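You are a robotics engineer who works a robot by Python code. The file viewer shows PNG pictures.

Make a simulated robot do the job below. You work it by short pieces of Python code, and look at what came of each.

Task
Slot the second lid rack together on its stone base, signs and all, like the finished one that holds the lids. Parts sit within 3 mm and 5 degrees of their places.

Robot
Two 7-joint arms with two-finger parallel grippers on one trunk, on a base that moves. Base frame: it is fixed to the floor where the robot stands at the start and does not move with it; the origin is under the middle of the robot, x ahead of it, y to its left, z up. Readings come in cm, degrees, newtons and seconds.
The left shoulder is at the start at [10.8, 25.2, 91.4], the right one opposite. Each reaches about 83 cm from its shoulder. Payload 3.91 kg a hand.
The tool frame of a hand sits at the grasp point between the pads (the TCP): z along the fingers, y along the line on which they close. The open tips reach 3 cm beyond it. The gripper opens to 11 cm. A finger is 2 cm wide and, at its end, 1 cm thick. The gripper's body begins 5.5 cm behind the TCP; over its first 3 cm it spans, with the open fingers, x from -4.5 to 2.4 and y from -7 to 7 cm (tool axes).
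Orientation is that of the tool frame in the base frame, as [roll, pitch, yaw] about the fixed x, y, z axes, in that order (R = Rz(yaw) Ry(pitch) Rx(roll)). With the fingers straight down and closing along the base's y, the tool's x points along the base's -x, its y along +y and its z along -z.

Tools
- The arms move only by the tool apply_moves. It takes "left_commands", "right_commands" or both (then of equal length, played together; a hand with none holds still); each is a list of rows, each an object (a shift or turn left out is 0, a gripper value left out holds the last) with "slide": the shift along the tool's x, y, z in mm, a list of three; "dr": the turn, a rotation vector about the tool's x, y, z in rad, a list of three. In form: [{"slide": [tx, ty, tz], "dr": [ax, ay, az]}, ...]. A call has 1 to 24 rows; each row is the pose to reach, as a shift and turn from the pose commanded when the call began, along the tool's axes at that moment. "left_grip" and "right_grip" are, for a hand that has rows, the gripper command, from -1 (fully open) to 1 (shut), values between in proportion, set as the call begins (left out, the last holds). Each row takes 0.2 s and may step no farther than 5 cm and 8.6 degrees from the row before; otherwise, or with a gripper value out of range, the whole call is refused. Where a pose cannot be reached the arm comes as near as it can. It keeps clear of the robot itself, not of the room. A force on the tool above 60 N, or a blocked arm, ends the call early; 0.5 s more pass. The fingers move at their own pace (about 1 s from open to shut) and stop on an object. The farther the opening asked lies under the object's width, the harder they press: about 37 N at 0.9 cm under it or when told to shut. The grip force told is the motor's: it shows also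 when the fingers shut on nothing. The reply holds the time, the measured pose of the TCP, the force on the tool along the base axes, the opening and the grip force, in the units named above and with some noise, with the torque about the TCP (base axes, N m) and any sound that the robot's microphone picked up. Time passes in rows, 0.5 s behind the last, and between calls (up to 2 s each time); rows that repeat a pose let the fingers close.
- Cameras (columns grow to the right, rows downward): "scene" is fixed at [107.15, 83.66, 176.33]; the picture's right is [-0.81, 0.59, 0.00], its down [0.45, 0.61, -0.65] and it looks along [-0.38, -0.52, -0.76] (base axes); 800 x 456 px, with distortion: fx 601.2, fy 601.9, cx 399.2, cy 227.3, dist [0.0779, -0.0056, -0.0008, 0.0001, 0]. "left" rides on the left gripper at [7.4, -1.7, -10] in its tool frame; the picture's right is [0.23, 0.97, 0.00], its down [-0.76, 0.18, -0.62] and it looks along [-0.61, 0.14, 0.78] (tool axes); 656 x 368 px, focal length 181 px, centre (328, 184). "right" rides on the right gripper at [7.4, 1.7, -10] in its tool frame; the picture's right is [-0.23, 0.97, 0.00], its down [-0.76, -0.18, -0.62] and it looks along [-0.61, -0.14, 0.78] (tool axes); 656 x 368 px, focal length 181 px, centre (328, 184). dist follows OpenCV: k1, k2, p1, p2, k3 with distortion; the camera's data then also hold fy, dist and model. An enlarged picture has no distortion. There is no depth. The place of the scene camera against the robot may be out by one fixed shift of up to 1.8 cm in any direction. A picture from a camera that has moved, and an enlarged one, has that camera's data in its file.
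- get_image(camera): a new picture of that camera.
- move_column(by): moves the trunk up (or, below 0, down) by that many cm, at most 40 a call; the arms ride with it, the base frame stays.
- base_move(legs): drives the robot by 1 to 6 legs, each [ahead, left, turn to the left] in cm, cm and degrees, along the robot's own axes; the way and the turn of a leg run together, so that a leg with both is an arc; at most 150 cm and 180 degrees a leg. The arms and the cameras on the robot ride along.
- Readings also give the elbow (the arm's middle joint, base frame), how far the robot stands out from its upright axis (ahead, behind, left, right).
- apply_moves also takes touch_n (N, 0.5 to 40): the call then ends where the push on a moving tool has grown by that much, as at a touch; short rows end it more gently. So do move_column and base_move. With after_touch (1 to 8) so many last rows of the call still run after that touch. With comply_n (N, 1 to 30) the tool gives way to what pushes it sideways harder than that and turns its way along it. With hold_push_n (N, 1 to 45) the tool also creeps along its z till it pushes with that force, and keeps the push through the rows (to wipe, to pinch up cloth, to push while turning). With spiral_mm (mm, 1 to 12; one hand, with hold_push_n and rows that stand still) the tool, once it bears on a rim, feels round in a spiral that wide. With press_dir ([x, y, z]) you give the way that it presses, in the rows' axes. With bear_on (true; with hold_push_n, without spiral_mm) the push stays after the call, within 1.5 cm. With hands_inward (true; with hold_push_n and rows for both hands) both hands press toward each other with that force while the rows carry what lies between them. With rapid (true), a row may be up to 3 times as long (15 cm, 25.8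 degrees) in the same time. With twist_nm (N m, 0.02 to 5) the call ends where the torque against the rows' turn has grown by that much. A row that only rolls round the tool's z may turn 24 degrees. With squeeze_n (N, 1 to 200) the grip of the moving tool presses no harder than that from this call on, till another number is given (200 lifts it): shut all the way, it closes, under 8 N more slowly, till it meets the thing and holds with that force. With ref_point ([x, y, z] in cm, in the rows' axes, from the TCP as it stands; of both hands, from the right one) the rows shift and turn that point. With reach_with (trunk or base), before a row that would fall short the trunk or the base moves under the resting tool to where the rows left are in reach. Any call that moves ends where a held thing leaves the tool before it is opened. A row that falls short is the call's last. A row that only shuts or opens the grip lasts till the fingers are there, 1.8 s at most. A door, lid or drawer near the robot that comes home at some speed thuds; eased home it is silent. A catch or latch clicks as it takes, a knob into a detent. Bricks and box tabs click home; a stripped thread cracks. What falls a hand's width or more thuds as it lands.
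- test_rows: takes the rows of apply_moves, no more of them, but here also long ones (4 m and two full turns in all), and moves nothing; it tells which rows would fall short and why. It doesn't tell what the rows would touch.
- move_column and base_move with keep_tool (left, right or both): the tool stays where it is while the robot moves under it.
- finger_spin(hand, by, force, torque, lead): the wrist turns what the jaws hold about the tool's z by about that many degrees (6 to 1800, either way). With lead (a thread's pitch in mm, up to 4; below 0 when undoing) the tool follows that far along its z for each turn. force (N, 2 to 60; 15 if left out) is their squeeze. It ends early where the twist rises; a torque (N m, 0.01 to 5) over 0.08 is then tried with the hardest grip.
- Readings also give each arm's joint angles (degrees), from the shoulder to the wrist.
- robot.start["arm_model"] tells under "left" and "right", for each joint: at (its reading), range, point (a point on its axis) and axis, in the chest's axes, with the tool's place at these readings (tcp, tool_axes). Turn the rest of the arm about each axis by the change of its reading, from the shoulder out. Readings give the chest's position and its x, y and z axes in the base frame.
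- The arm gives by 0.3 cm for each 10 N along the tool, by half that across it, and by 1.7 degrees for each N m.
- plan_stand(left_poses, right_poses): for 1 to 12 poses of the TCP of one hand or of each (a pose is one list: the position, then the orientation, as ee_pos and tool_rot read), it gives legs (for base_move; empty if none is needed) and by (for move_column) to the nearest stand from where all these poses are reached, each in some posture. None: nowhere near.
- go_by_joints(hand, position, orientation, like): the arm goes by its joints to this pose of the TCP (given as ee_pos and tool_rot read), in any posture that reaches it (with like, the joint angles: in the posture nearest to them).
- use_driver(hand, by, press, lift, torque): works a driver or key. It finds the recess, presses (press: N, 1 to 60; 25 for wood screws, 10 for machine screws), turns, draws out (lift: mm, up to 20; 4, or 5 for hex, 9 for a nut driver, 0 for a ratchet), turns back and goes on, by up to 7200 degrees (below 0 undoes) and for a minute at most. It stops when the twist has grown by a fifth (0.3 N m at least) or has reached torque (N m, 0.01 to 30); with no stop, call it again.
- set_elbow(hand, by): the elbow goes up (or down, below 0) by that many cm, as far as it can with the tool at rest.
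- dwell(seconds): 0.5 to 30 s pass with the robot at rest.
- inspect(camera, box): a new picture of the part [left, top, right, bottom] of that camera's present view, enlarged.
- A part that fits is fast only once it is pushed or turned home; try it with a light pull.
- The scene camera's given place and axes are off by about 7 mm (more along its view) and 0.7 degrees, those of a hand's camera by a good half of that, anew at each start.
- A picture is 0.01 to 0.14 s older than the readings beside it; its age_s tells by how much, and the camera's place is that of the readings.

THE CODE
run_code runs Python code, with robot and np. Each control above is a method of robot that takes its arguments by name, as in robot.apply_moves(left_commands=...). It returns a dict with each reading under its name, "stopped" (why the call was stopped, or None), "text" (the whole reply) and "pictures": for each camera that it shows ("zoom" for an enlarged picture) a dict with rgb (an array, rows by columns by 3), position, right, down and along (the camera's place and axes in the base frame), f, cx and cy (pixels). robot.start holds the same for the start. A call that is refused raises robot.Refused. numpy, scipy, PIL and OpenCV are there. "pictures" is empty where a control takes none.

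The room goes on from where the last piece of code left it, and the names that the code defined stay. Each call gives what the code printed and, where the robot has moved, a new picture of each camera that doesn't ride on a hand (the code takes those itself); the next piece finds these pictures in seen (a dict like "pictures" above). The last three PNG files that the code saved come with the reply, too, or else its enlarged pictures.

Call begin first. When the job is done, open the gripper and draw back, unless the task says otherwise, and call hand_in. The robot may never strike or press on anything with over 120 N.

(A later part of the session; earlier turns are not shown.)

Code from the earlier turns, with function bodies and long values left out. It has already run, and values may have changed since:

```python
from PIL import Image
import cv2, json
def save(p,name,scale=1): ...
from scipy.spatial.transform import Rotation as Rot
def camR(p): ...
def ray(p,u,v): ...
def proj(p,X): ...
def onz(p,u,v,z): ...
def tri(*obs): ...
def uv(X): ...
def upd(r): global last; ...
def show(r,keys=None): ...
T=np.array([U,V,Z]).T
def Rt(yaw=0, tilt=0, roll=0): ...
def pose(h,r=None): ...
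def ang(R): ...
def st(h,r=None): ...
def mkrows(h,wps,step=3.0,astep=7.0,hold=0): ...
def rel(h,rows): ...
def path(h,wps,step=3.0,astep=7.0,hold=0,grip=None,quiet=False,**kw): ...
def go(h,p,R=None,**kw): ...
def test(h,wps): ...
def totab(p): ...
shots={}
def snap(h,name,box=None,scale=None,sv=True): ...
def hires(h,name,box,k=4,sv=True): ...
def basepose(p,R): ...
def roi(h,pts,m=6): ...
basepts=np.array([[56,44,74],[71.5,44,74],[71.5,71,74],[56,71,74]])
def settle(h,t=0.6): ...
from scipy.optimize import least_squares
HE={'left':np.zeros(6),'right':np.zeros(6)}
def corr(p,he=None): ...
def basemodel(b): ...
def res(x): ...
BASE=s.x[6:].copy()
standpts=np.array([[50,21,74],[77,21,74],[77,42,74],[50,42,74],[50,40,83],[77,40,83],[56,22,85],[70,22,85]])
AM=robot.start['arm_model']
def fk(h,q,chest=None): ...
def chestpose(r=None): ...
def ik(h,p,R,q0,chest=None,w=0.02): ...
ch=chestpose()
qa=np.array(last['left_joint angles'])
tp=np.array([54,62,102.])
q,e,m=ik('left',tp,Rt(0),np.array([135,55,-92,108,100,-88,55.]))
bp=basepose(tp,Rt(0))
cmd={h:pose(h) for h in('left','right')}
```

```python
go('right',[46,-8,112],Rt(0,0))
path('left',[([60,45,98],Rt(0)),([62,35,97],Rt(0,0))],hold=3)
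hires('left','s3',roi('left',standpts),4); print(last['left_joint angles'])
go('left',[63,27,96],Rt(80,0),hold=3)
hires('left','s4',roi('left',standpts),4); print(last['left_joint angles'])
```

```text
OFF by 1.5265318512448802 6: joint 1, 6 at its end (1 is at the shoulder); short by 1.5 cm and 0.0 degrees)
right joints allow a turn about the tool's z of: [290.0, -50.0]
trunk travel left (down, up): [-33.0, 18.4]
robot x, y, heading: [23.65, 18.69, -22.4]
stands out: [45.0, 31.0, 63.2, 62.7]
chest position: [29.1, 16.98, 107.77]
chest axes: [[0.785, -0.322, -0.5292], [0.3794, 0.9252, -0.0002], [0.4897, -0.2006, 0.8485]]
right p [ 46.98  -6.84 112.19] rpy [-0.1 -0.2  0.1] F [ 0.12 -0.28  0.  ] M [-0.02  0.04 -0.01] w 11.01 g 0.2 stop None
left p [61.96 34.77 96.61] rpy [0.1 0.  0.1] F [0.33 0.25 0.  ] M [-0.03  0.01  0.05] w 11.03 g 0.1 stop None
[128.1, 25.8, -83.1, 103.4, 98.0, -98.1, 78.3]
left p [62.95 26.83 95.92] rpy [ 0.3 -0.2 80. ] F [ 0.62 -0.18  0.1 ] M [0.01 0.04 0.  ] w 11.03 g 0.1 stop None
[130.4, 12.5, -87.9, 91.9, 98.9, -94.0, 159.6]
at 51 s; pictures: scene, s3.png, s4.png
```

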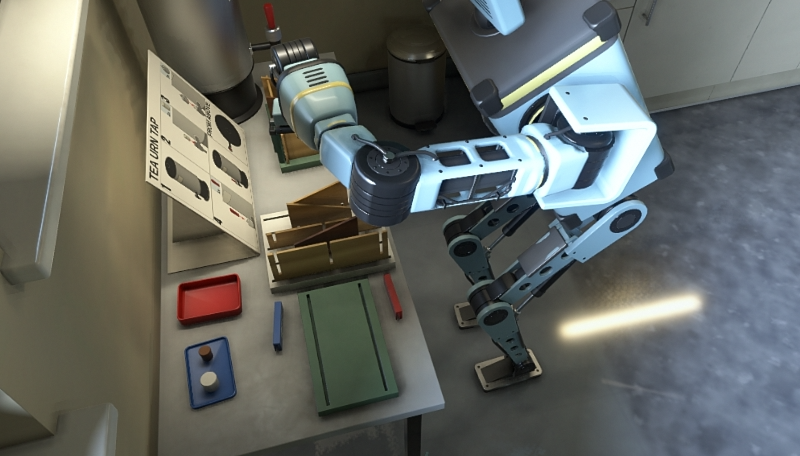

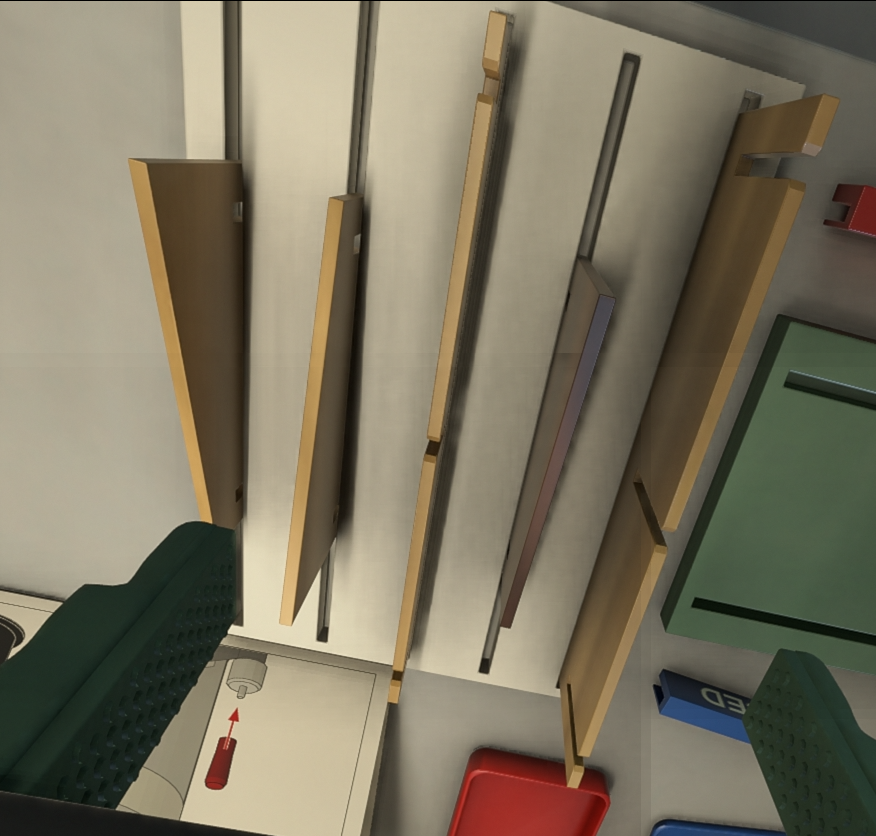

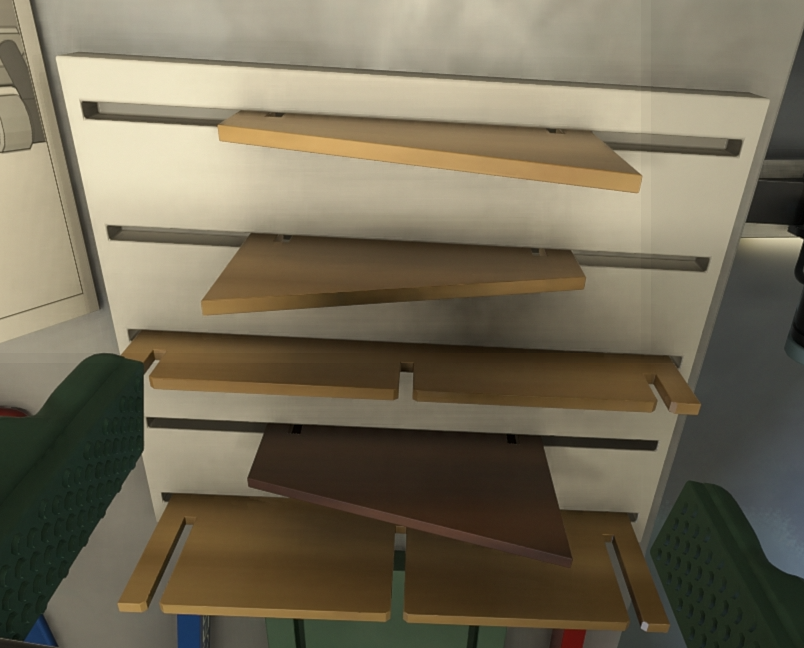

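```python
def tr(name,**o):
    X,e=tri(*[(corr(shots[k]),p[0]+.5,p[1]+.5) for k,p in o.items()]);print(name,X,e);return X
tr('T front -v',s3=(824,95),s4=(667,622),s2=(439,64))
tr('T front +v',s3=(839,98),s4=(669,631),s2=(455,53))
tr('T back -v',s3=(566,785),s4=(121,602),s1=(675,283))
tr('T back +v',s3=(580,787),s4=(118,610),s1=(673,275))
tr('S front -v',s3=(490,11),s4=(699,402),s2=(236,235),s1=(117,280))
tr('S front +v',s3=(506,14),s4=(700,414),s2=(247,228),s1=(118,273))
tr('S back',s3=(399,702),s2=(592,758),s1=(589,350))
tr('D front -v',s3=(599,295),s4=(571,559),s2=(410,377),s1=(203,305))
tr('D front +v',s3=(615,297),s4=(572,568),s2=(422,369),s1=(205,297))
tr('D back -v',s3=(501,627),s4=(249,479),s2=(619,650),s1=(517,281))
tr('D back +v',s3=(511,628),s4=(248,487),s2=(627,647),s1=(516,275))
tr('E2 front -v',s3=(329,197),s4=(584,277),s2=(267,439))
tr('E2 front +v',s3=(344,200),s4=(584,289),s2=(277,433))
tr('E2 back -v',s3=(280,623),s4=(203,300),s2=(439,760))
tr('E2 back +v',s3=(292,625),s4=(202,314),s2=(448,757))
tr('E1 front -v',s3=(129,159),s4=(641,175),s2=(117,535))
tr('E1 front +v',s3=(146,163),s4=(640,192),s2=(126,530))
tr('E1 back +v',s4=(219,139),s2=(397,722))
tr('stand',s3=(805,85),s2=(528,16))
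tr('stand',s4=(769,98),s2=(76,324))
tr('stand',s4=(57,57),s2=(450,776))
tr('gcorner',s3=(791,371),s2=(720,244)); print(basemodel(BASE)['fRf'])
```

```text
T front -v [51.45 40.35 82.51] [0.08 0.1  0.16]
T front +v [51.4  40.76 82.61] [0.08 0.01 0.08]
T back -v [75.2  40.05 82.7 ] [0.14 0.05 0.09]
T back +v [75.15 40.51 82.76] [0.21 0.23 0.3 ]
S front -v [51.32 31.68 78.92] [0.13 0.19 0.06 0.25]
S front +v [51.31 32.14 78.98] [0.12 0.06 0.02 0.15]
S back [74.86 32.06 79.33] [0.11 0.07 0.15]
D front -v [56.61 35.96 83.95] [0.12 0.14 0.02 0.25]
D front +v [56.59 36.39 83.94] [0.1  0.06 0.02 0.16]
D back -v [69.94 35.88 79.22] [0.13 0.06 0.02 0.11]
D back +v [69.9  36.27 79.26] [0.12 0.13 0.04 0.23]
E2 front -v [56.62 27.35 77.54] [0.05 0.08 0.12]
E2 front +v [56.58 27.82 77.5 ] [0.06 0.03 0.08]
E2 back -v [69.92 27.22 82.36] [0.11 0.09 0.03]
E2 back +v [69.98 27.67 82.32] [0.08 0.05 0.04]
E1 front -v [56.57 23.04 82.35] [0.08 0.06 0.12]
E1 front +v [56.55 23.49 82.38] [0.08 0.03 0.09]
E1 back +v [69.91 23.35 77.52] [0.02 0.02]
stand [50.33 42.18 73.91] [0.05 0.05]
stand [50.17 21.7  74.15] [0.1 0.1]
stand [76.12 21.52 74.43] [0.05 0.05]
gcorner [58.58 45.51 74.28] [0.02 0.02]
[58.08 45.63 74.21]
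at 51 s; pictures: none, as the robot has not moved
```

```python
d=basemodel(BASE)
for n,ks in dict(s3=dict(fRf=(791,371),fRb=(783,387),bRf=(696,597),bRb=(692,607),FR=(786,317),BR=(667,631)),s2=dict(fRf=(720,244),fRb=(724,257),FR=(684,201)),s1=dict(bRf=(544,47),bRb=(557,49),BR=(587,71))).items():
    q=corr(shots[n])
    for k,px in ks.items(): print(n,k,proj(q,d[k])[0],px,onz(q,*px,BASE[2])-d[k])
for n in ['c1','c2','c3','c4','s1','s2','s3','s4']:
    q=shots[n];p,R=q['tool'];print(n,R.T@(q['position']-p),Rot.from_matrix(R.T@camR(q)).as_euler('xyz',degrees=True))
for i in range(4):
    r=upd(robot.dwell(seconds=0.5));st('left');print(r['robot x, y, heading'],r['chest position'])
    print(totab(robot.get_image(camera='left')['pictures']['left'])['position'])
```

```text
s3 fRf [799.36 358.11] (791, 371) [ 0.51 -0.12  0.  ]
s3 fRb [792.58 374.16] (783, 387) [ 0.54 -0.17  0.  ]
s3 bRf [702.6  587.08] (696, 597) [ 0.58 -0.12  0.  ]
s3 bRb [698.01 597.96] (692, 607) [ 0.54 -0.11  0.  ]
s3 FR [801.83 308.76] (786, 317) [ 0.39 -0.48  0.  ]
s3 BR [673.26 623.23] (667, 631) [ 0.5  -0.16  0.  ]
s2 fRf [718.48 228.33] (720, 244) [ 0.47 -0.12  0.  ]
s2 fRb [724.46 246.51] (724, 257) [ 0.3  -0.13  0.  ]
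s2 FR [683.42 188.13] (684, 201) [ 0.35 -0.13  0.  ]
s1 bRf [540.17  43.58] (544, 47) [ 0.22 -0.12  0.  ]
s1 bRb [553.22  46.36] (557, 49) [ 0.2  -0.08  0.  ]
s1 BR [582.6  67.8] (587, 71) [ 0.25 -0.11  0.  ]
c1 [ 7.8  -1.65 -9.95] [-38.67  -0.11  76.92]
c2 [ 7.28 -1.51 -9.86] [-38.49  -0.2   76.89]
c3 [ 7.3  -1.76 -9.86] [-38.47  -0.09  76.86]
c4 [ 7.31 -1.76 -9.9 ] [-38.59  -0.02  76.84]
s1 [ 7.47 -1.82 -9.95] [-38.65   0.05  76.87]
s2 [  7.45  -1.79 -10.22] [-38.47   0.02  76.76]
s3 [  7.42  -1.71 -10.14] [-38.5   -0.1   76.79]
s4 [ 7.5  -1.63 -9.88] [-38.53  -0.03  76.89]
left p [62.95 26.83 95.94] rpy [ 0.2 -0.1 80. ] F [0.29 0.34 0.5 ] M [-0.01 -0.02 -0.03] w 11.03 g 0.0 stop None
[23.65, 18.69, -22.4] [29.05, 16.87, 108.27]
[ 63.28  19.12 105.79]
left p [62.96 26.85 95.94] rpy [ 0.2 -0.1 80. ] F [ 0.85  0.57 -0.1 ] M [-0.01 -0.03 -0.03] w 11.03 g 0.0 stop None
[23.65, 18.69, -22.4] [29.05, 16.87, 108.27]
[ 63.29  19.13 105.79]
left p [62.96 26.85 95.94] rpy [ 0.3 -0.1 80. ] F [ 0.06 -0.41 -0.3 ] M [-0.01 -0.    0.  ] w 11.03 g 0.0 stop None
[23.65, 18.69, -22.4] [29.05, 16.87, 108.27]
[ 63.29  19.13 105.79]
left p [62.95 26.83 95.94] rpy [ 0.3 -0.1 80. ] F [ 1.68 -0.39  0.7 ] M [ 0.02 -0.04  0.01] w 11.03 g 0.1 stop None
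[23.65, 18.69, -22.4] [29.05, 16.87, 108.27]
[ 63.29  19.13 105.79]
at 53 s; pictures: scene
```

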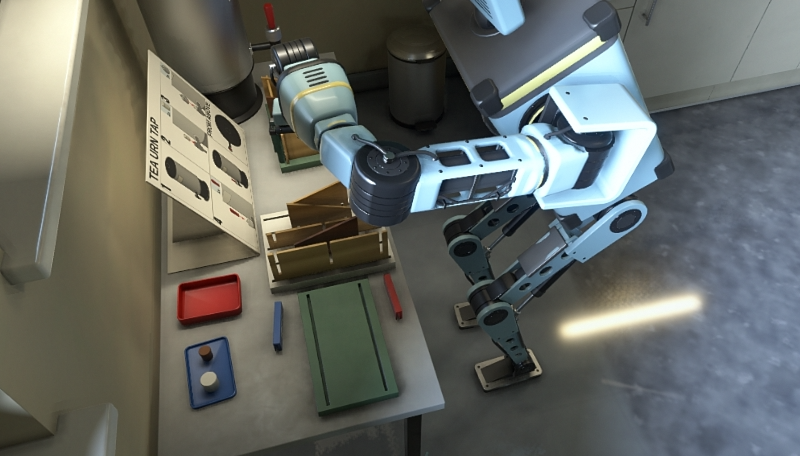

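```python
def settle(h='left',n=6,verbose=False):
    prev=pose(h)[0]
    for i in range(n):
        upd(robot.dwell(seconds=1.0)); p=pose(h)[0]
        if verbose: print('  ',p-cmd[h][0],ang(pose(h)[1]),last['chest position'])
        if np.linalg.norm(p-prev)<0.035: break
        prev=p
def look(name,p,R,pts,k=5,h='left',sv=False,verbose=False,via=[]):
    path(h,via+[(p,R)],quiet=True); settle(h,verbose=verbose); 
    q=hires(h,name,roi(h,pts),k,sv=sv)
    pp,RR=q['tool'];print(name,pp,ang(RR),'camoff',RR.T@(q['position']-pp))
    return q
look('s4',[63,27,96],Rt(80),standpts,5,verbose=True)
look('s3',[62,35,97],Rt(0),standpts,5,verbose=True)
look('s2',[62,42,96],Rt(-40),standpts,5)
look('s1',[65,46,96],Rt(-90),standpts,5)
look('c3',[63,62,93],Rt(-90),basepts,5)
look('c4',[65,58,93],Rt(-179.9),basepts,5)
look('c1',[64,59,92],Rt(0),basepts,5,via=[([64,58,93],Rt(-90))])
look('c2',[63,54,94],Rt(90),basepts,5)
look('c5',[58,59,90],Rt(0,15),basepts,5)
look('c6',[63,66,90],Rt(-90,15),basepts,5,verbose=True)
```

```text
[-0.05 -0.17 -0.06] [ 0.3 -0.1 80. ] [29.05, 16.87, 108.27]
s4 [62.95 26.83 95.94] [ 0.3 -0.1 80. ] camoff [ 7.52 -1.61 -9.87]
   [-0.23 -0.08 -0.09] [0.  0.1 0. ] [29.04, 16.87, 108.31]
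s3 [61.77 34.92 96.91] [0.  0.1 0. ] camoff [ 7.52 -1.69 -9.94]
s2 [61.78 42.03 95.99] [  0.    0.  -39.9] camoff [  7.45  -1.83 -10.02]
s1 [64.87 45.94 95.83] [ -0.    0.3 -90. ] camoff [ 7.42 -1.81 -9.99]
c3 [62.78 61.79 93.12] [ -0.    0.3 -90. ] camoff [  7.39  -1.69 -10.05]
c4 [64.96 57.97 93.01] [ -0.4  -0.1 180. ] camoff [ 7.33 -1.61 -9.96]
c1 [63.96 58.72 92.06] [ 0.3  0.1 -0.3] camoff [ 7.31 -1.71 -9.97]
c2 [62.91 53.81 93.9 ] [ 0.3 -0.4 89.8] camoff [  7.38  -1.67 -10.03]
c5 [57.79 58.79 90.11] [  0.1 -14.9   0.1] camoff [ 7.27 -1.81 -9.85]
   [-0.01 -0.14  0.01] [ -0.2 -14.8 -90.2] [28.91, 16.92, 107.95]
c6 [62.99 65.86 90.01] [ -0.2 -14.8 -90.2] camoff [  7.3  -1.9 -10.1]
at 91 s; pictures: scene, 225_zoom.png, 226_zoom.png, 227_zoom.png
```

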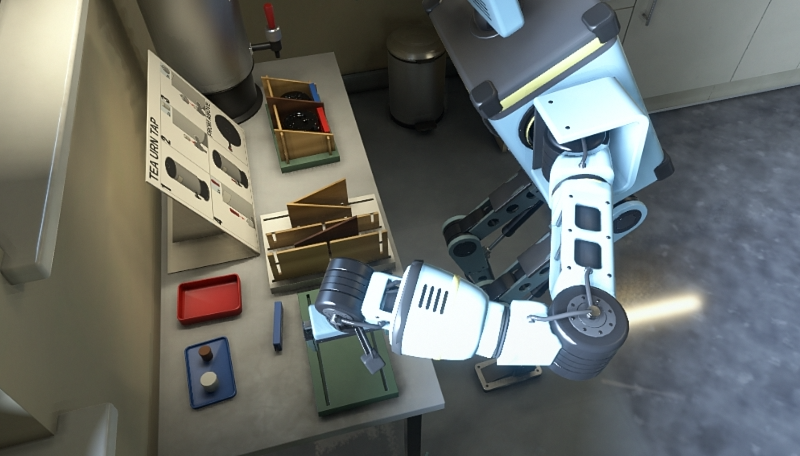

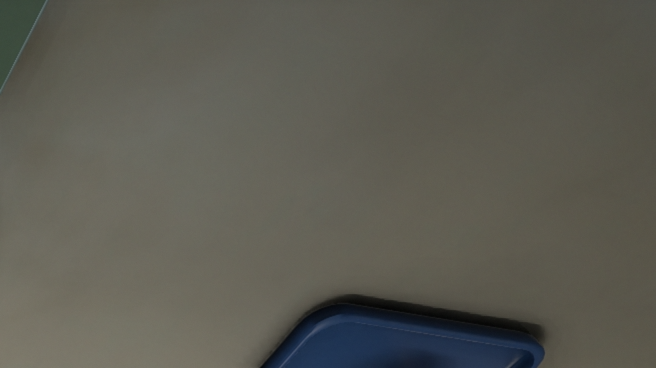

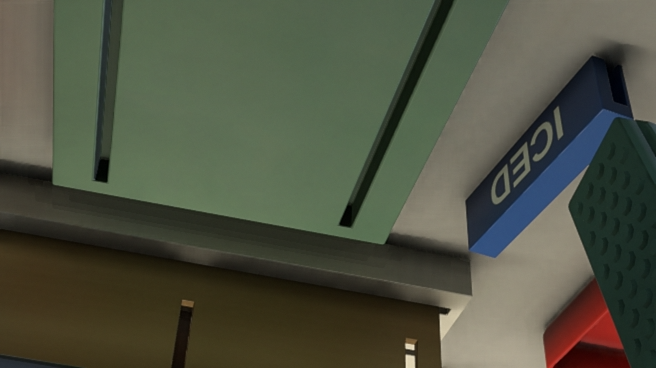

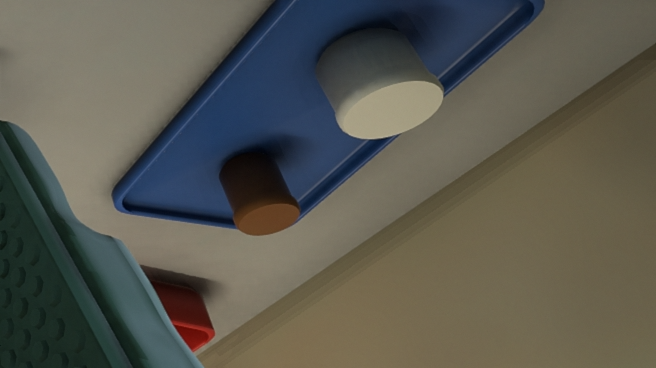

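```python
from scipy.ndimage import map_coordinates, gaussian_filter
def prep(q):
    if 'g' not in q: q['g']=gaussian_filter(np.sqrt(q['rgb'].astype(np.float32)+2)*16,(0.8,0.8,0))
    return q['g']
def findedge(q,cam,A,B,n=12,w=8,m=0.06,half=4):
    g=prep(q);H,W=g.shape[:2];out=[]
    for t in np.linspace(m,1-m,n):
        X=A+(B-A)*t; c=proj(cam,[X,X+(B-A)*0.01]); 
        tg=c[1]-c[0];tg/=np.linalg.norm(tg)+1e-9;nm=np.array([-tg[1],tg[0]]);c=c[0]
        if not(w+half<c[0]<W-w-half and w+half<c[1]<H-w-half): continue
        s=np.arange(-w-1,w+1.01,0.5);a=np.arange(-half,half+1)
        P=c[None,None]+s[:,None,None]*nm+a[None,:,None]*tg-0.5
        pr=np.stack([map_coordinates(g[...,k],[P[...,1],P[...,0]],order=1).mean(1) for k in range(3)],1)
        gr=np.linalg.norm(pr[2:]-pr[:-2],axis=1);ss=s[1:-1]
        i=np.argmax(gr*np.exp(-0.5*(ss/(1.2*w))**2))
        if gr[i]<2.5 or i==0 or i==len(gr)-1: continue
        den=gr[i-1]-2*gr[i]+gr[i+1];o=ss[i]+(0.25*(gr[i-1]-gr[i+1])/den if den<0 else 0)
        out.append((t,c+o*nm,nm))
    return out
def baseedges(b):
    d=basemodel(b);E=[]
    for a,c in[('FR','FL'),('BR','BL'),('FR','BR'),('FL','BL')]:E.append((d[a],d[c],8))
    for g in 'fb':
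        for k in 'fb':E.append((d[g+'R'+k],d[g+'L'+k],14))
        for m in 'RL':E.append((d[g+m+'f'],d[g+m+'b'],2))
    return E
def overlay(q,cam,E,name,pts=None,crop=None,sc=1,gam=1.0):
    im=(255*(q['rgb']/255.)**gam).astype(np.uint8)
    if crop: im=im[crop[1]:crop[3],crop[0]:crop[2]]
    off=np.array(crop[:2]) if crop else np.zeros(2)
    im=np.ascontiguousarray(cv2.resize(im,None,fx=sc,fy=sc,interpolation=cv2.INTER_CUBIC))
    for e in E:
        c=((proj(cam,[e[0],e[1]])-off)*sc-0.5)*16
        if np.abs(c).max()<1e7: cv2.line(im,tuple(int(x) for x in c[0]),tuple(int(x) for x in c[1]),(255,0,255),1,cv2.LINE_AA,4)
    for p in pts or []:
        cv2.circle(im,tuple(int(x) for x in ((p-off)*sc-0.5)*16),24,(0,255,255),-1,cv2.LINE_AA,4)
    if name: Image.fromarray(im).save(name)
    return im
ims=[]
for n in['c1','c2','c3','c4','c5','c6']:
    im=overlay(shots[n],corr(shots[n]),baseedges(BASE),None); s_=600/max(im.shape[:2]); im=cv2.resize(im,None,fx=s_,fy=s_,interpolation=cv2.INTER_AREA)
    c=np.zeros((600,600,3),np.uint8);c[:im.shape[0],:im.shape[1]]=im;ims.append(c)
Image.fromarray(np.vstack([np.hstack(ims[:3]),np.hstack(ims[3:])])).save('o.png')
```

```text
at 91 s; pictures: o.png
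```

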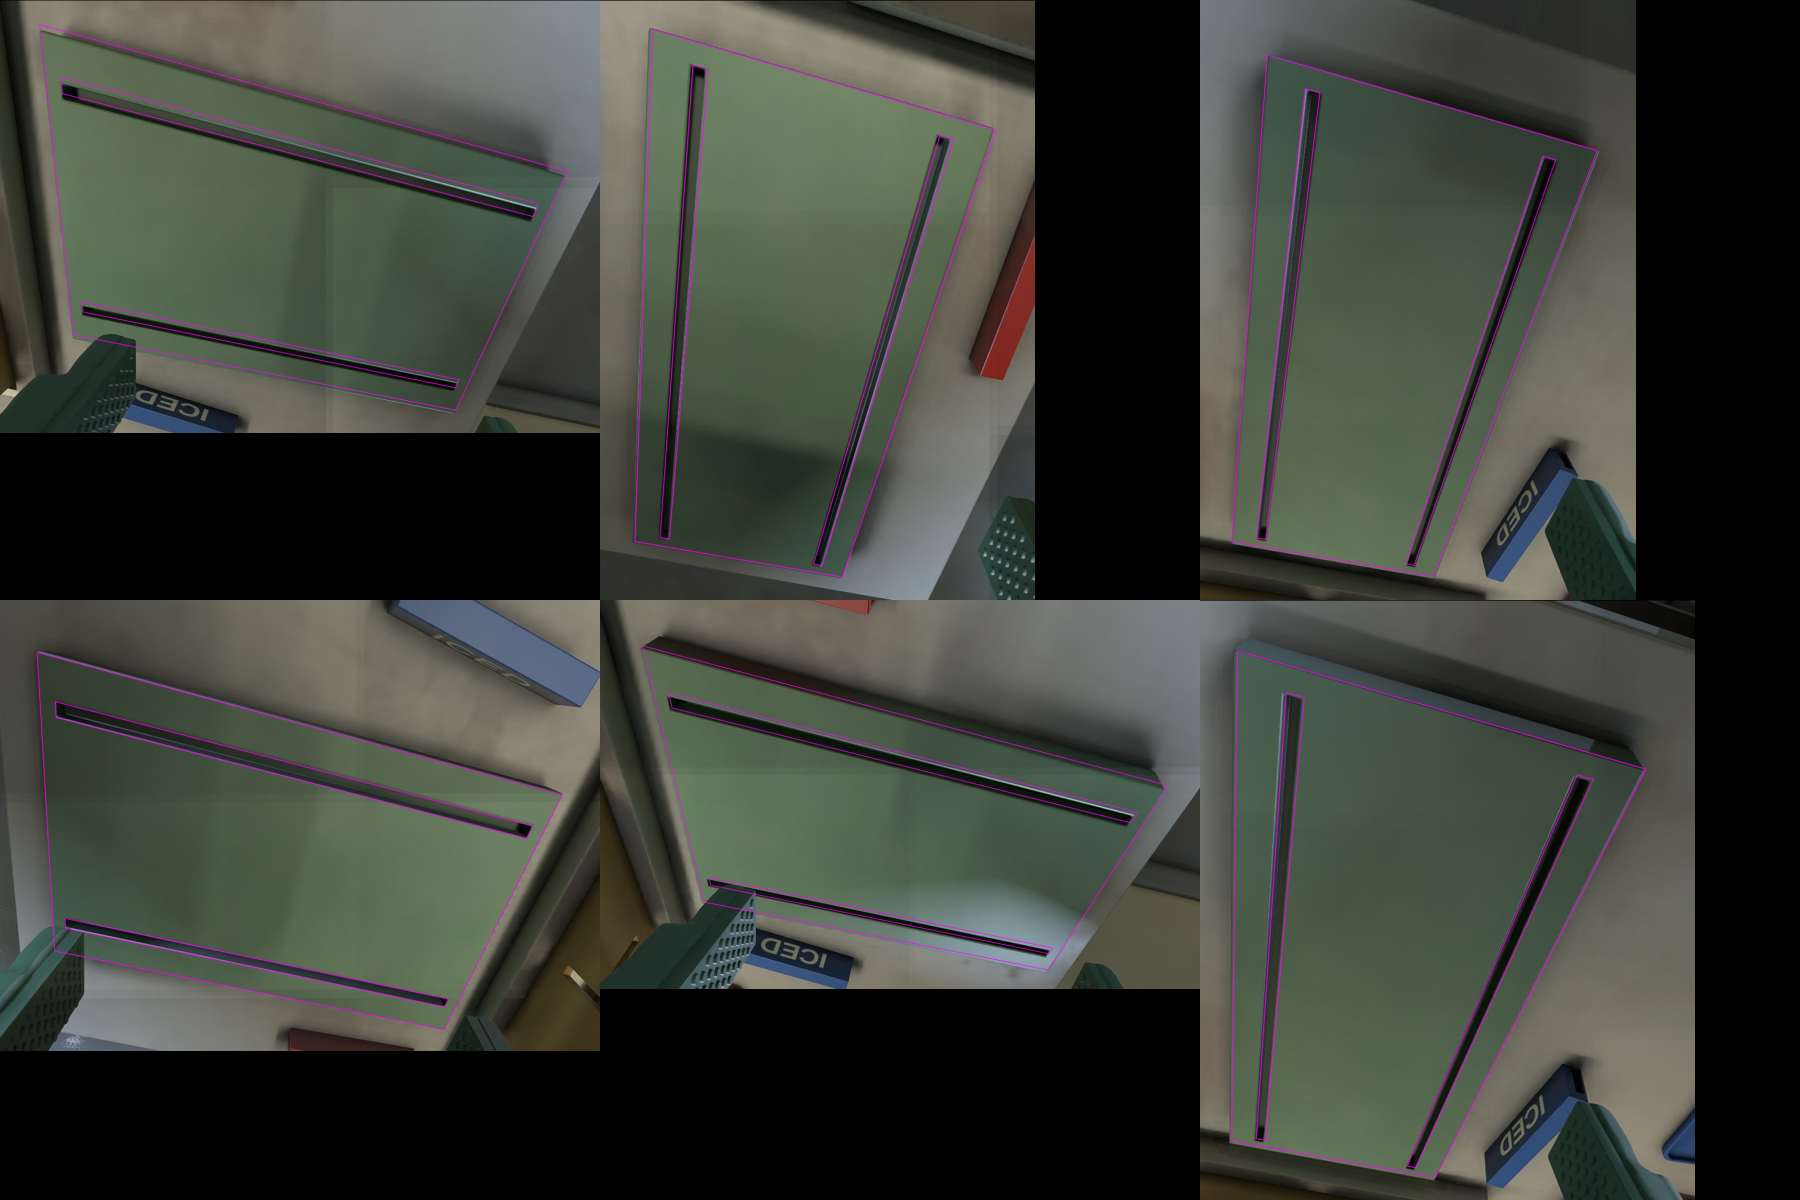

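```python
def findedge2(q,cam,A,B,inn,n=12,w=10,m=0.06,half=3,thr=9):
    g=prep(q);H,W=g.shape[:2];out=[]
    for t in np.linspace(m,1-m,n):
        X=A+(B-A)*t; c=proj(cam,[X,X+(B-A)*0.01,X+inn*0.1])
        tg=c[1]-c[0];tg/=np.linalg.norm(tg)+1e-9;nm=np.array([-tg[1],tg[0]])
        if nm@(c[2]-c[0])>0: nm=-nm
        c=c[0]
        if not(w+half+2<c[0]<W-w-half-2 and w+half+2<c[1]<H-w-half-2): continue
        s=np.arange(-w,w+.01,0.25);a=np.arange(-half,half+1)
        P=c[None,None]+s[:,None,None]*nm+a[None,:,None]*tg-0.5
        pr=np.stack([map_coordinates(g[...,k],[P[...,1],P[...,0]],order=1).mean(1) for k in range(3)],1)
        dev=np.linalg.norm(pr-pr[:6].mean(0),axis=1)
        idx=np.where(dev>thr)[0]
        if len(idx)==0 or idx[0]<7: continue
        i=idx[0];mx=dev[i:i+14].max();j=np.where(dev>0.5*mx)[0][0]
        if j==0: continue
        o=s[j-1]+0.25*(0.5*mx-dev[j-1])/(dev[j]-dev[j-1])
        out.append((t,c+o*nm,nm))
    return out
def baseedges(b):
    d=basemodel(b);E=[];eu=np.array([1.,0,0]);ev=np.array([0,1.,0])
    for a,c,i in[('FR','FL',eu),('BR','BL',-eu),('FR','BR',ev),('FL','BL',-ev)]:E.append((d[a],d[c],i,8,0.06))
    for g in 'fb':
        for k,i in(('f',-eu),('b',eu)):E.append((d[g+'R'+k],d[g+'L'+k],i,12,0.04))
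        for m,i in(('R',-ev),('L',ev)):E.append((d[g+m+'f'],d[g+m+'b'],i,3,0.35))
    return E
def collect(q,cam,E,w=10,thr=9):
    M=[]
    for k,e in enumerate(E):
        for t,c,nm in findedge2(q,cam,e[0],e[1],e[2],n=e[3],w=w,m=e[4],thr=thr): M.append((k,t,c,nm))
    return M
def eres(cam,E,M):
    if not M: return np.zeros(0)
    X=np.array([E[k][0]+(E[k][1]-E[k][0])*t for k,t,_,_ in M])
    return ((proj(cam,X)-np.array([m[2] for m in M]))*np.array([m[3] for m in M])).sum(1)
views=['c1','c2','c3','c4','c5','c6'];MS={}
for n in views:
    he=HE['left'].copy()
    for w in(18,10,7):
        M=collect(shots[n],corr(shots[n],he),baseedges(BASE),w)
        s=least_squares(lambda x:np.r_[eres(corr(shots[n],x),baseedges(BASE),M),(x-HE['left'])*0.5],he,loss='soft_l1');he=s.x
    MS[n]=M;print(n,len(M),he,np.median(np.abs(s.fun)))
CMD=dict(s4=([63,27,96],Rt(80)),s3=([62,35,97],Rt(0)),s2=([62,42,96],Rt(-40)),s1=([65,46,96],Rt(-90)),c3=([63,62,93],Rt(-90)),c4=([65,58,93],Rt(-179.9)),c1=([64,59,92],Rt(0)),c2=([63,54,94],Rt(90)),c5=([58,59,90],Rt(0,15)),c6=([63,66,90],Rt(-90,15)))
Rtc=Rot.from_euler('xyz',[-38.53,-0.05,76.86],degrees=True).as_matrix();ttc=np.array([7.4,-1.7,-10])
def fromtool(q,p,R):
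    q=dict(q);q['position']=np.array(p,float)+R@ttc;q['right'],q['down'],q['along']=(R@Rtc).T;return q
for lab,src in(('cam',lambda n:shots[n]),('meas',lambda n:fromtool(shots[n],*shots[n]['tool'])),('cmd',lambda n:fromtool(shots[n],*CMD[n]))):
    Q={n:src(n) for n in views}
    f=lambda x:np.concatenate([eres(corr(Q[n],x[:6]),baseedges(x[6:]),MS[n]) for n in views]+[x[:6]/0.4])
    s=least_squares(f,np.r_[HE['left'],BASE],loss='soft_l1');print(lab,s.x[:6],s.x[6:],np.median(np.abs(s.fun)),np.sqrt(np.mean(s.fun**2)))
```

```text
c1 91 [ 0.25 -0.34 -0.27 -0.16 -0.69  0.51] 0.7608173072754011
c2 92 [ 0.45  0.29  0.01  0.68 -0.96  0.42] 0.4298169083673875
c3 92 [ 0.19  0.19  0.01  0.61 -0.78  0.43] 0.6425585487463298
c4 92 [ 0.1   0.06 -0.05  0.28 -0.62  0.6 ] 0.7038150197417412
c5 91 [ 0.57  0.02 -0.13  0.43 -0.9   0.08] 0.5438891221546835
c6 92 [ 0.45  0.13 -0.03  0.56 -0.91  0.25] 0.5223537476733953
cam [ 0.83  0.61 -0.89  0.69 -1.76  0.64] [63.73 57.53 74.36 -0.87 14.67 26.07 10.74  0.67 24.57] 1.0791775192288997 1.6868193143964088
meas [-0.02 -0.27  0.34  0.2   0.04  0.03] [63.73 57.59 73.95  0.62 14.16 25.19 10.36  0.64 23.76] 0.7109546795528077 1.1274497306126923
cmd [ 0.04 -0.03  0.19  0.4   0.2  -0.84] [63.87 57.67 74.13  1.54 14.16 25.24 10.37  0.64 23.8 ] 1.4487029505935545 2.2735655045906222
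at 91 s; pictures: none, as the robot has not moved
```

```python
look('c7',[62,73,94],Rt(0),basepts,5,via=[([63,66,94],Rt(-45))])
look('c8',[62,47,96],Rt(0),basepts,5)
look('c9',[72,60,95],Rt(-90),basepts,5)
look('c10',[52,60,95],Rt(-90),basepts,5)
def camof(q,he=None): return corr(fromtool(q,*q['tool']),he)
HE['left']=np.array([-0.02,-0.27,0.34,0.2,0.04,0.03]);BASE=np.array([63.73,57.59,73.95,0.62,14.16,25.19,10.36,0.64,23.76])
views=['c%d'%i for i in range(1,11)]
for it,w in enumerate((12,8,7)):
    MS={n:collect(shots[n],camof(shots[n]),baseedges(BASE),w) for n in views}
    f=lambda x:np.concatenate([eres(camof(shots[n],x[:6]),baseedges(x[6:]),MS[n]) for n in views]+[x[:6]/0.4])
    s=least_squares(f,np.r_[HE['left'],BASE],loss='soft_l1');HE['left']=s.x[:6].copy();BASE=s.x[6:].copy()
    print(s.x[:6],s.x[6:],np.median(np.abs(s.fun)),np.sqrt(np.mean(s.fun**2)))
for n in views:
    r_=eres(camof(shots[n]),baseedges(BASE),MS[n])
    s2=least_squares(lambda x:eres(camof(shots[n]),baseedges(BASE+np.r_[x[0],x[1],0,x[2],0,0,0,0,0]),MS[n]),np.zeros(3),loss='soft_l1')
    print(n,len(r_),np.median(np.abs(r_)).round(2),s2.x,np.median(np.abs(s2.fun)).round(2))
save(shots['c10'],'o.png')
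```

```text
c7 [62.07 73.04 94.04] [-0.   0.1 -0.3] camoff [  7.53  -1.75 -10.03]
c8 [61.74 47.07 96.03] [ 0.1  0.2 -0.4] camoff [  7.53  -1.7  -10.11]
c9 [71.95 59.8  94.91] [ -0.2   0.4 -90.1] camoff [ 7.32 -1.9  -9.96]
c10 [51.9  59.89 95.09] [ -0.2   0.4 -90.1] camoff [ 7.48 -1.75 -9.84]
[ 0.01  0.   -0.09  0.48 -0.05  0.24] [63.75 57.58 73.86  0.37 14.44 25.68 10.57  0.65 24.21] 1.0921028667663 2.3137829170551303
[ 0.11  0.02 -0.12  0.5  -0.22  0.2 ] [63.75 57.58 73.84  0.32 14.46 25.7  10.59  0.65 24.22] 1.098563390570742 1.9705521589168997
[ 0.12 -0.03 -0.09  0.48 -0.22  0.2 ] [63.75 57.58 73.79  0.31 14.46 25.72 10.58  0.65 24.23] 1.0499535287981432 1.8361020590172694
c1 84 2.84 [-0.09 -0.01  0.02] 0.64
c2 92 0.86 [-0.01 -0.01  0.04] 0.75
c3 92 0.8 [-0.    0.03  0.02] 0.53
c4 92 0.57 [ 0.02 -0.01  0.09] 0.67
c5 90 1.25 [-0.02 -0.   -0.12] 1.01
c6 89 0.89 [ 0.02 -0.07 -0.08] 0.69
c7 91 0.97 [0.05 0.   0.06] 0.59
c8 92 1.56 [ 0.06  0.04 -0.14] 0.7
c9 76 0.96 [-0.01  0.12 -0.01] 0.52
c10 90 1.43 [-0.06 -0.03 -0.14] 0.65
at 108 s; pictures: scene, o.png
```

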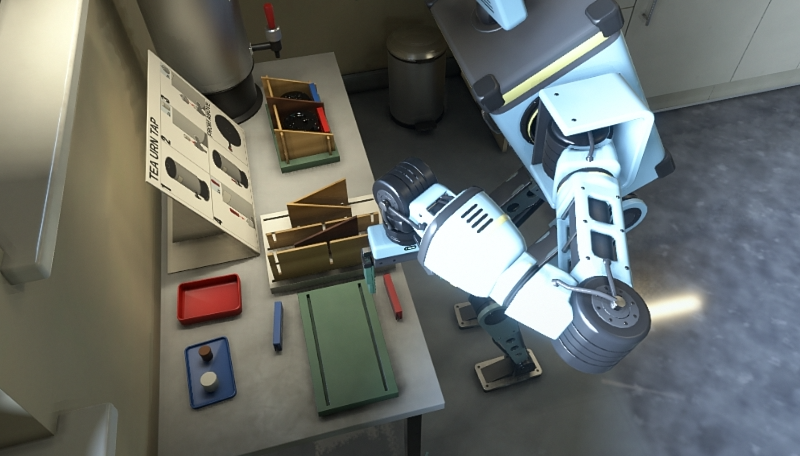

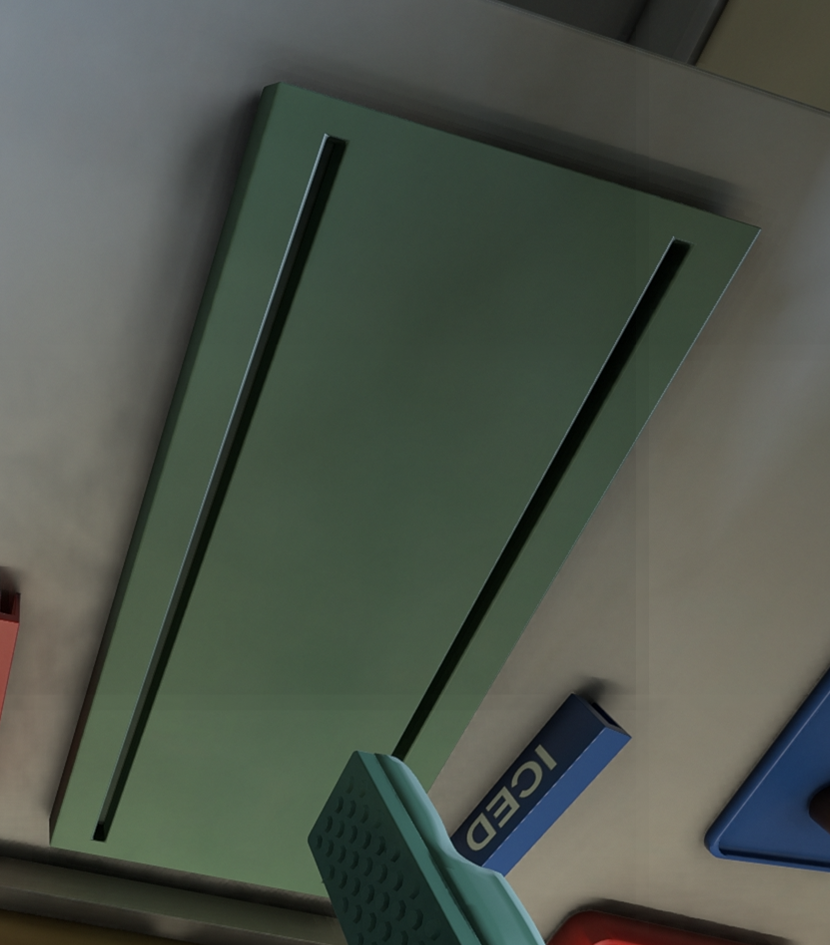

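```python
def topface(b):
    cu,cv,yaw,zf,zb,Ln,tk=b
    c,s=np.cos(np.radians(yaw)),np.sin(np.radians(yaw));a=np.array([c,s,0]);n=np.array([-s,c,0])
    F=np.array([cu,cv,zf])-a*Ln/2;B=np.array([cu,cv,zb])+a*Ln/2
    return [(F-n*tk/2,B-n*tk/2,n,16,0.1),(F+n*tk/2,B+n*tk/2,-n,16,0.1),(F-n*tk/2,F+n*tk/2,a,3,0.35),(B-n*tk/2,B+n*tk/2,-a,3,0.35)]
BD=dict(T=[63.2,40.5,-0.5,82.4,82.4,23.9,0.48],S=[63.2,31.9,-0.5,78.7,78.7,23.9,0.48],D=[63.2,36.2,-0.5,83.7,78.9,13.4,0.48],E2=[63.2,27.6,-0.5,77.2,82.1,13.4,0.48],E1=[63.2,23.25,-0.5,82.1,77.2,13.4,0.48])
for n in ['s2','s3','s4']:
    overlay(shots[n],camof(shots[n]),sum([topface(b) for b in BD.values()],[]),n+'.png')
```

```text
at 108 s; pictures: s2.png, s3.png, s4.png
```

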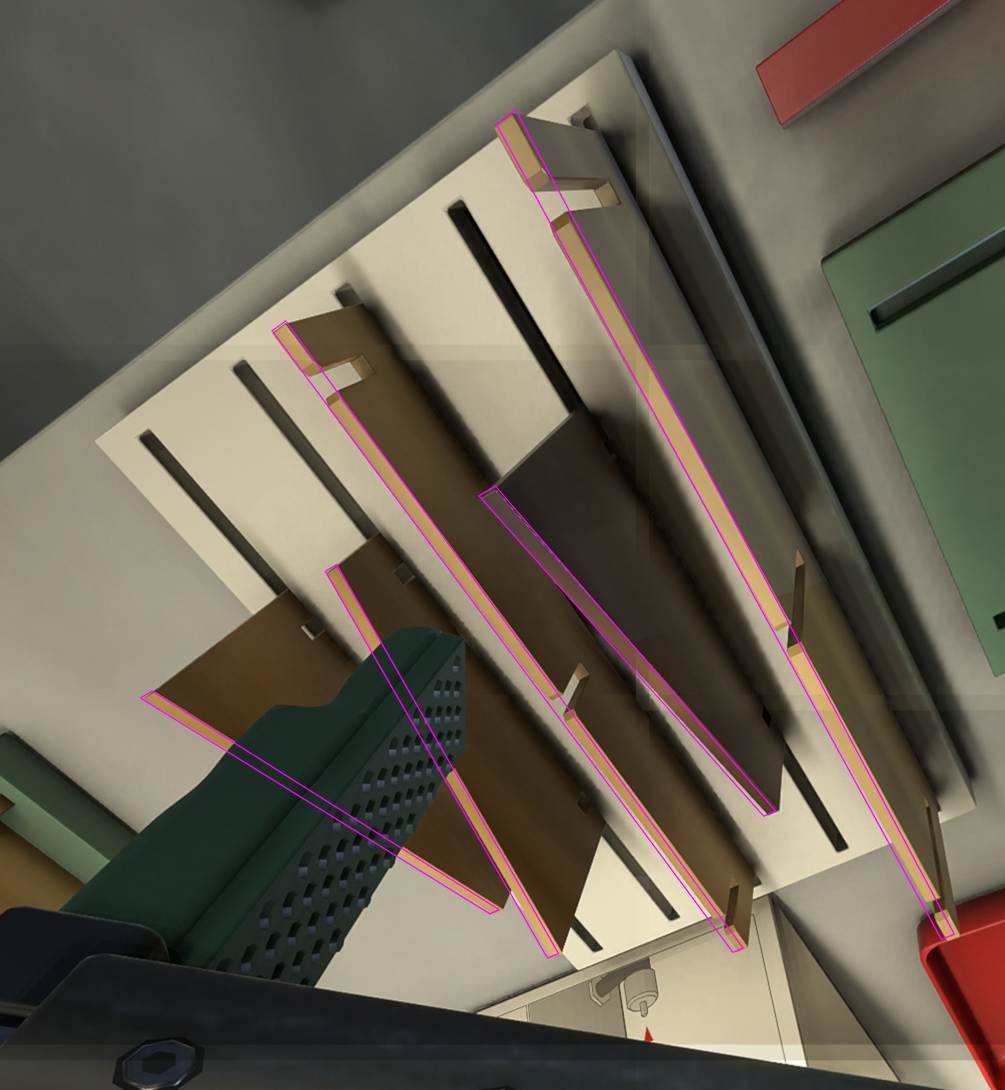

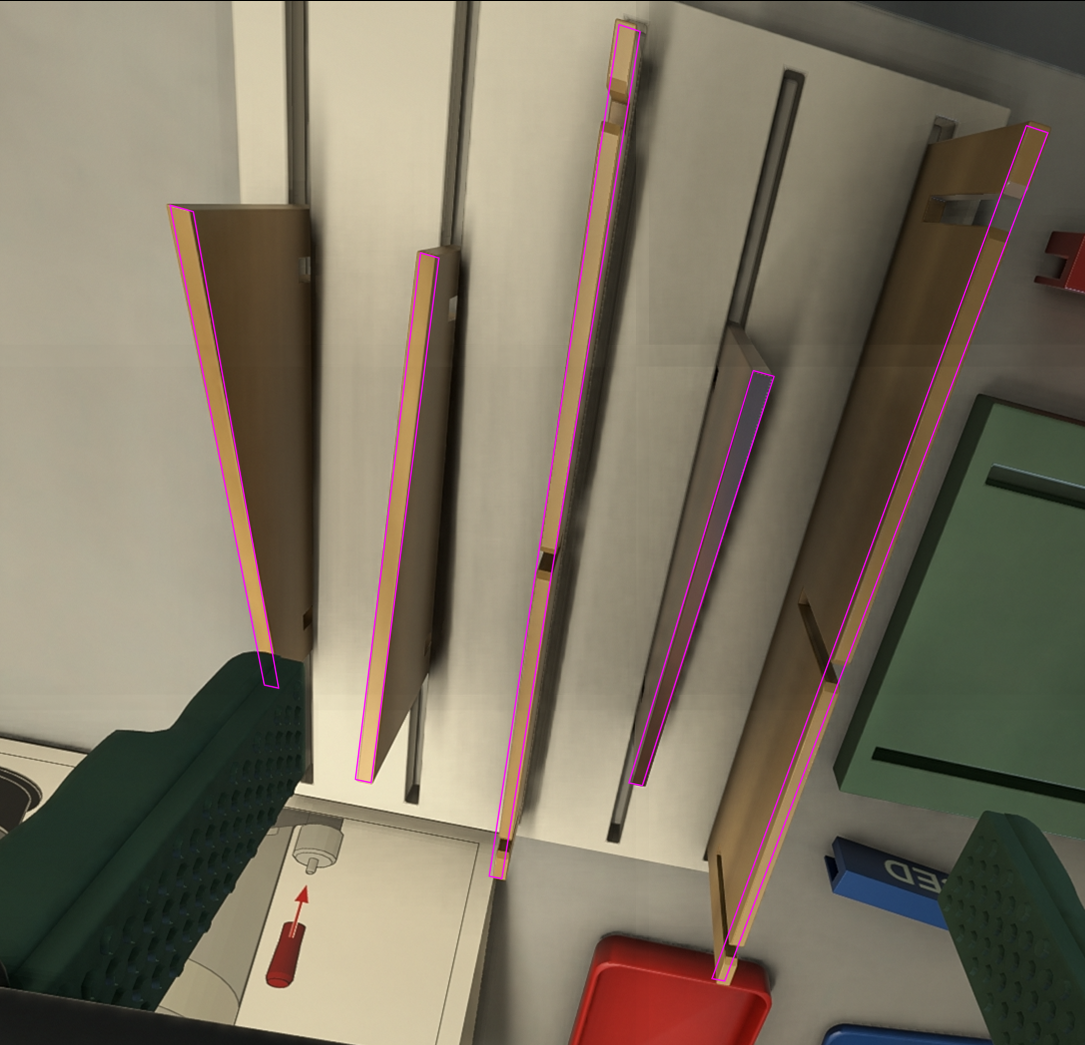

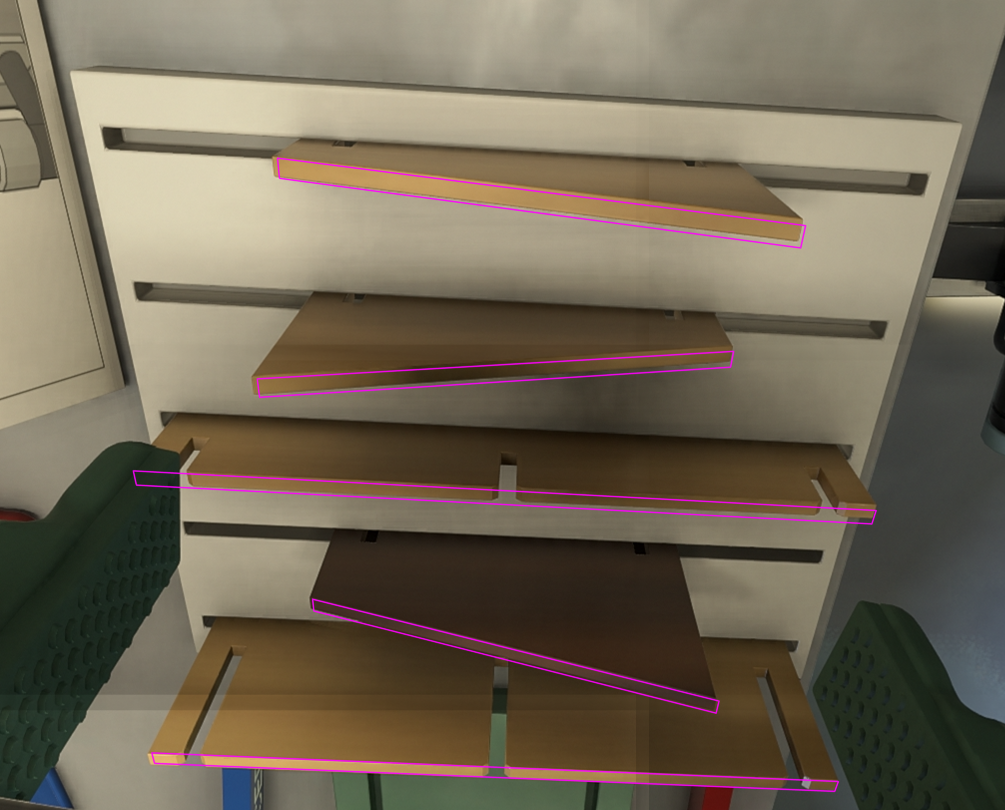

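```python
sviews=['s1','s2','s3','s4']
def fitface(b,views,model=topface,ws=(6,5,5),prior=0.5,verbose=True):
    b=np.array(b,float);b0=b.copy()
    for w in ws:
        MS={n:collect(shots[n],camof(shots[n]),model(b),w,thr=7) for n in views}
        f=lambda x:np.concatenate([eres(camof(shots[n]),model(x),MS[n]) for n in views]+[(x-b0)/prior])
        s=least_squares(f,b,loss='soft_l1');b=s.x
    if verbose: print(b,[len(MS[n]) for n in views],np.median(np.abs(s.fun)).round(2))
    return b
for k in BD: print(k,end=' ');BD[k]=fitface(BD[k],sviews)
for n in ['s1','s4']:
    overlay(shots[n],camof(shots[n]),sum([topface(b) for b in BD.values()],[]),n+'.png')
```

```text
T [63.32 40.54 -0.1  82.4  82.36 24.08  0.51] [34, 35, 19, 38] 0.57
S [63.26 31.89 -0.04 78.49 78.48 24.17  0.48] [37, 35, 38, 37] 0.48
D [63.3  36.22 -0.08 83.61 78.71 13.48  0.47] [38, 38, 38, 38] 0.62
E2 [63.29 27.54  0.04 77.02 81.93 13.56  0.48] [35, 32, 38, 38] 0.26
E1 [63.31 23.19 -0.03 81.97 76.97 13.55  0.48] [11, 25, 35, 38] 0.35
at 108 s; pictures: s1.png, s4.png
```

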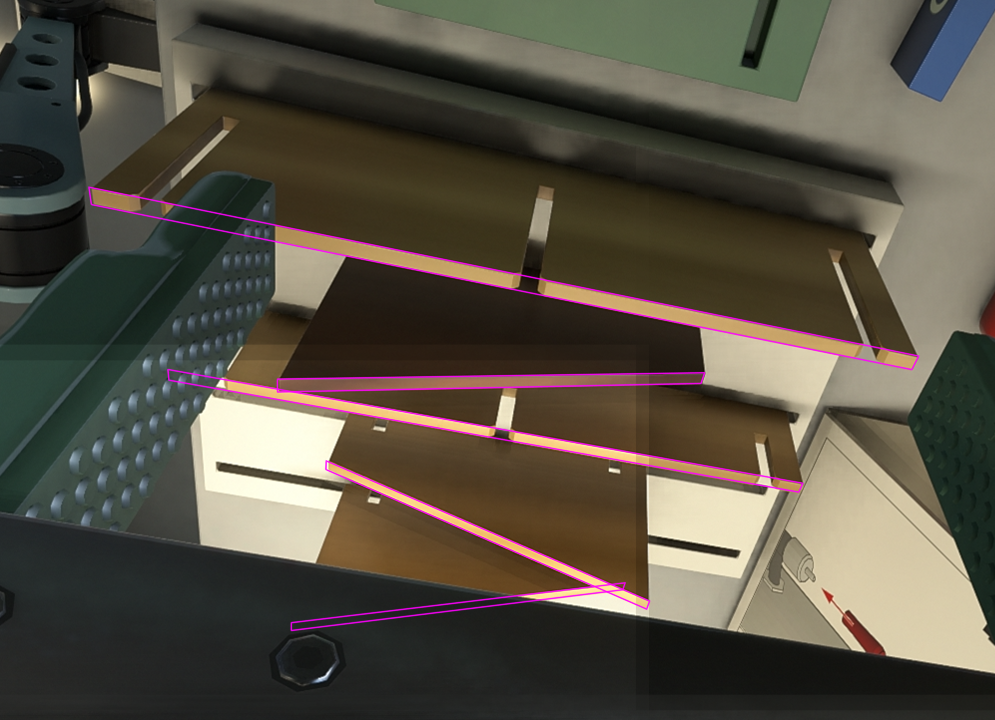

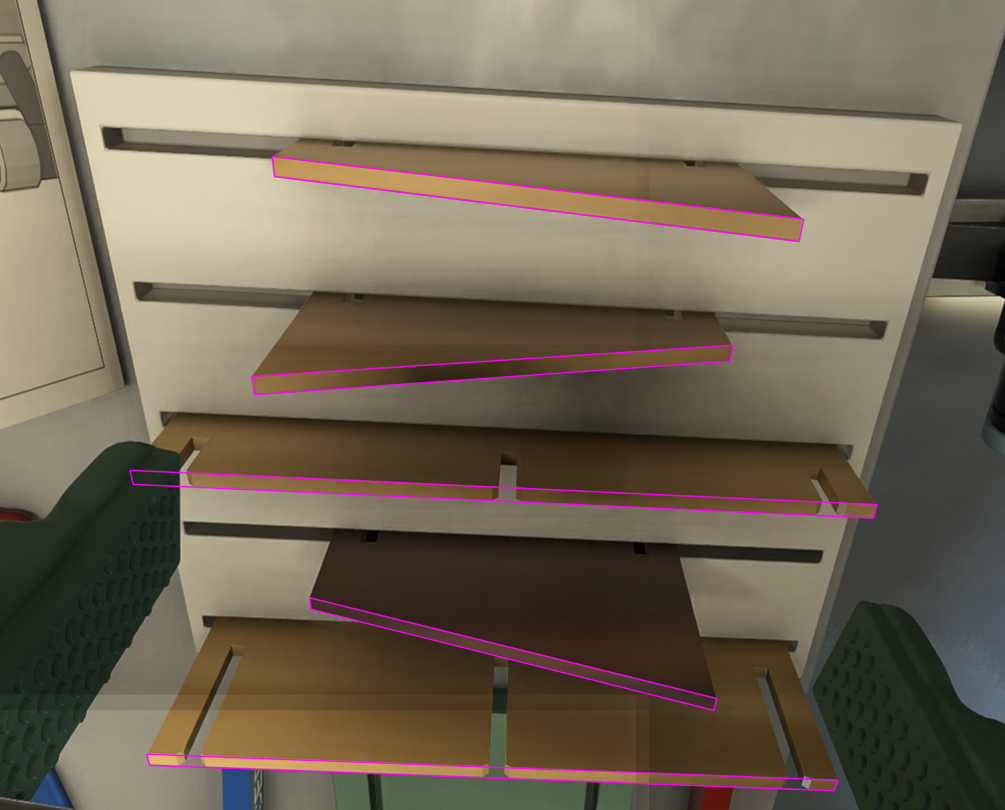

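```python
def gw(w): return float(1-2*w/11.0)
def fine(h,p,R,tol=0.03,atol=0.08,n=4,step=3.0,verbose=False,**kw):
    p=np.array(p,float)
    for i in range(n):
        pm,Rm=pose(h);e=np.linalg.norm(p-pm);a=np.degrees(np.linalg.norm(Rot.from_matrix(Rm.T@R).as_rotvec()))
        if verbose: print('  err',p-pm,round(a,2))
        if e<tol and a<atol: break
        cmd[h]=(pm,Rm)
        r=go(h,p,R,hold=3,quiet=True,step=step,**kw)
        if r['stopped']: break
    cmd[h]=pose(h)
    st(h)
path('left',[([58,52,95],Rt(-45)),([63.31,40.54,92],Rt(-0.05))],grip=gw(2.6))
fine('left',[63.31,40.54,86.5],Rt(-0.05),verbose=True)
q=hires('left','g1',[250,0,450,240],4)
overlay(q,camof(q),topface(BD['T']),'g1.png')
print(last['left_joint angles'])
```

```text
left p [63.4  40.33 91.7 ] rpy [0.1 0.5 0.1] F [0.05 0.13 0.2 ] M [0.02 0.01 0.01] w 2.63 g 0.1 stop None
  err [-0.09  0.21 -5.2 ] 0.53
  err [ 0.07 -0.06 -0.19] 0.47
  err [0.06 0.02 0.08] 0.47
  err [-0.14 -0.04 -0.09] 0.21
left p [63.17 40.49 86.6 ] rpy [-0.1 -0.1  0. ] F [-0.3  0.2  0. ] M [0. 0. 0.] w 2.63 g 0.1 stop None
[112.5, 34.8, -83.2, 106.8, 83.6, -93.7, 71.2]
at 115 s; pictures: scene, g1.png
```

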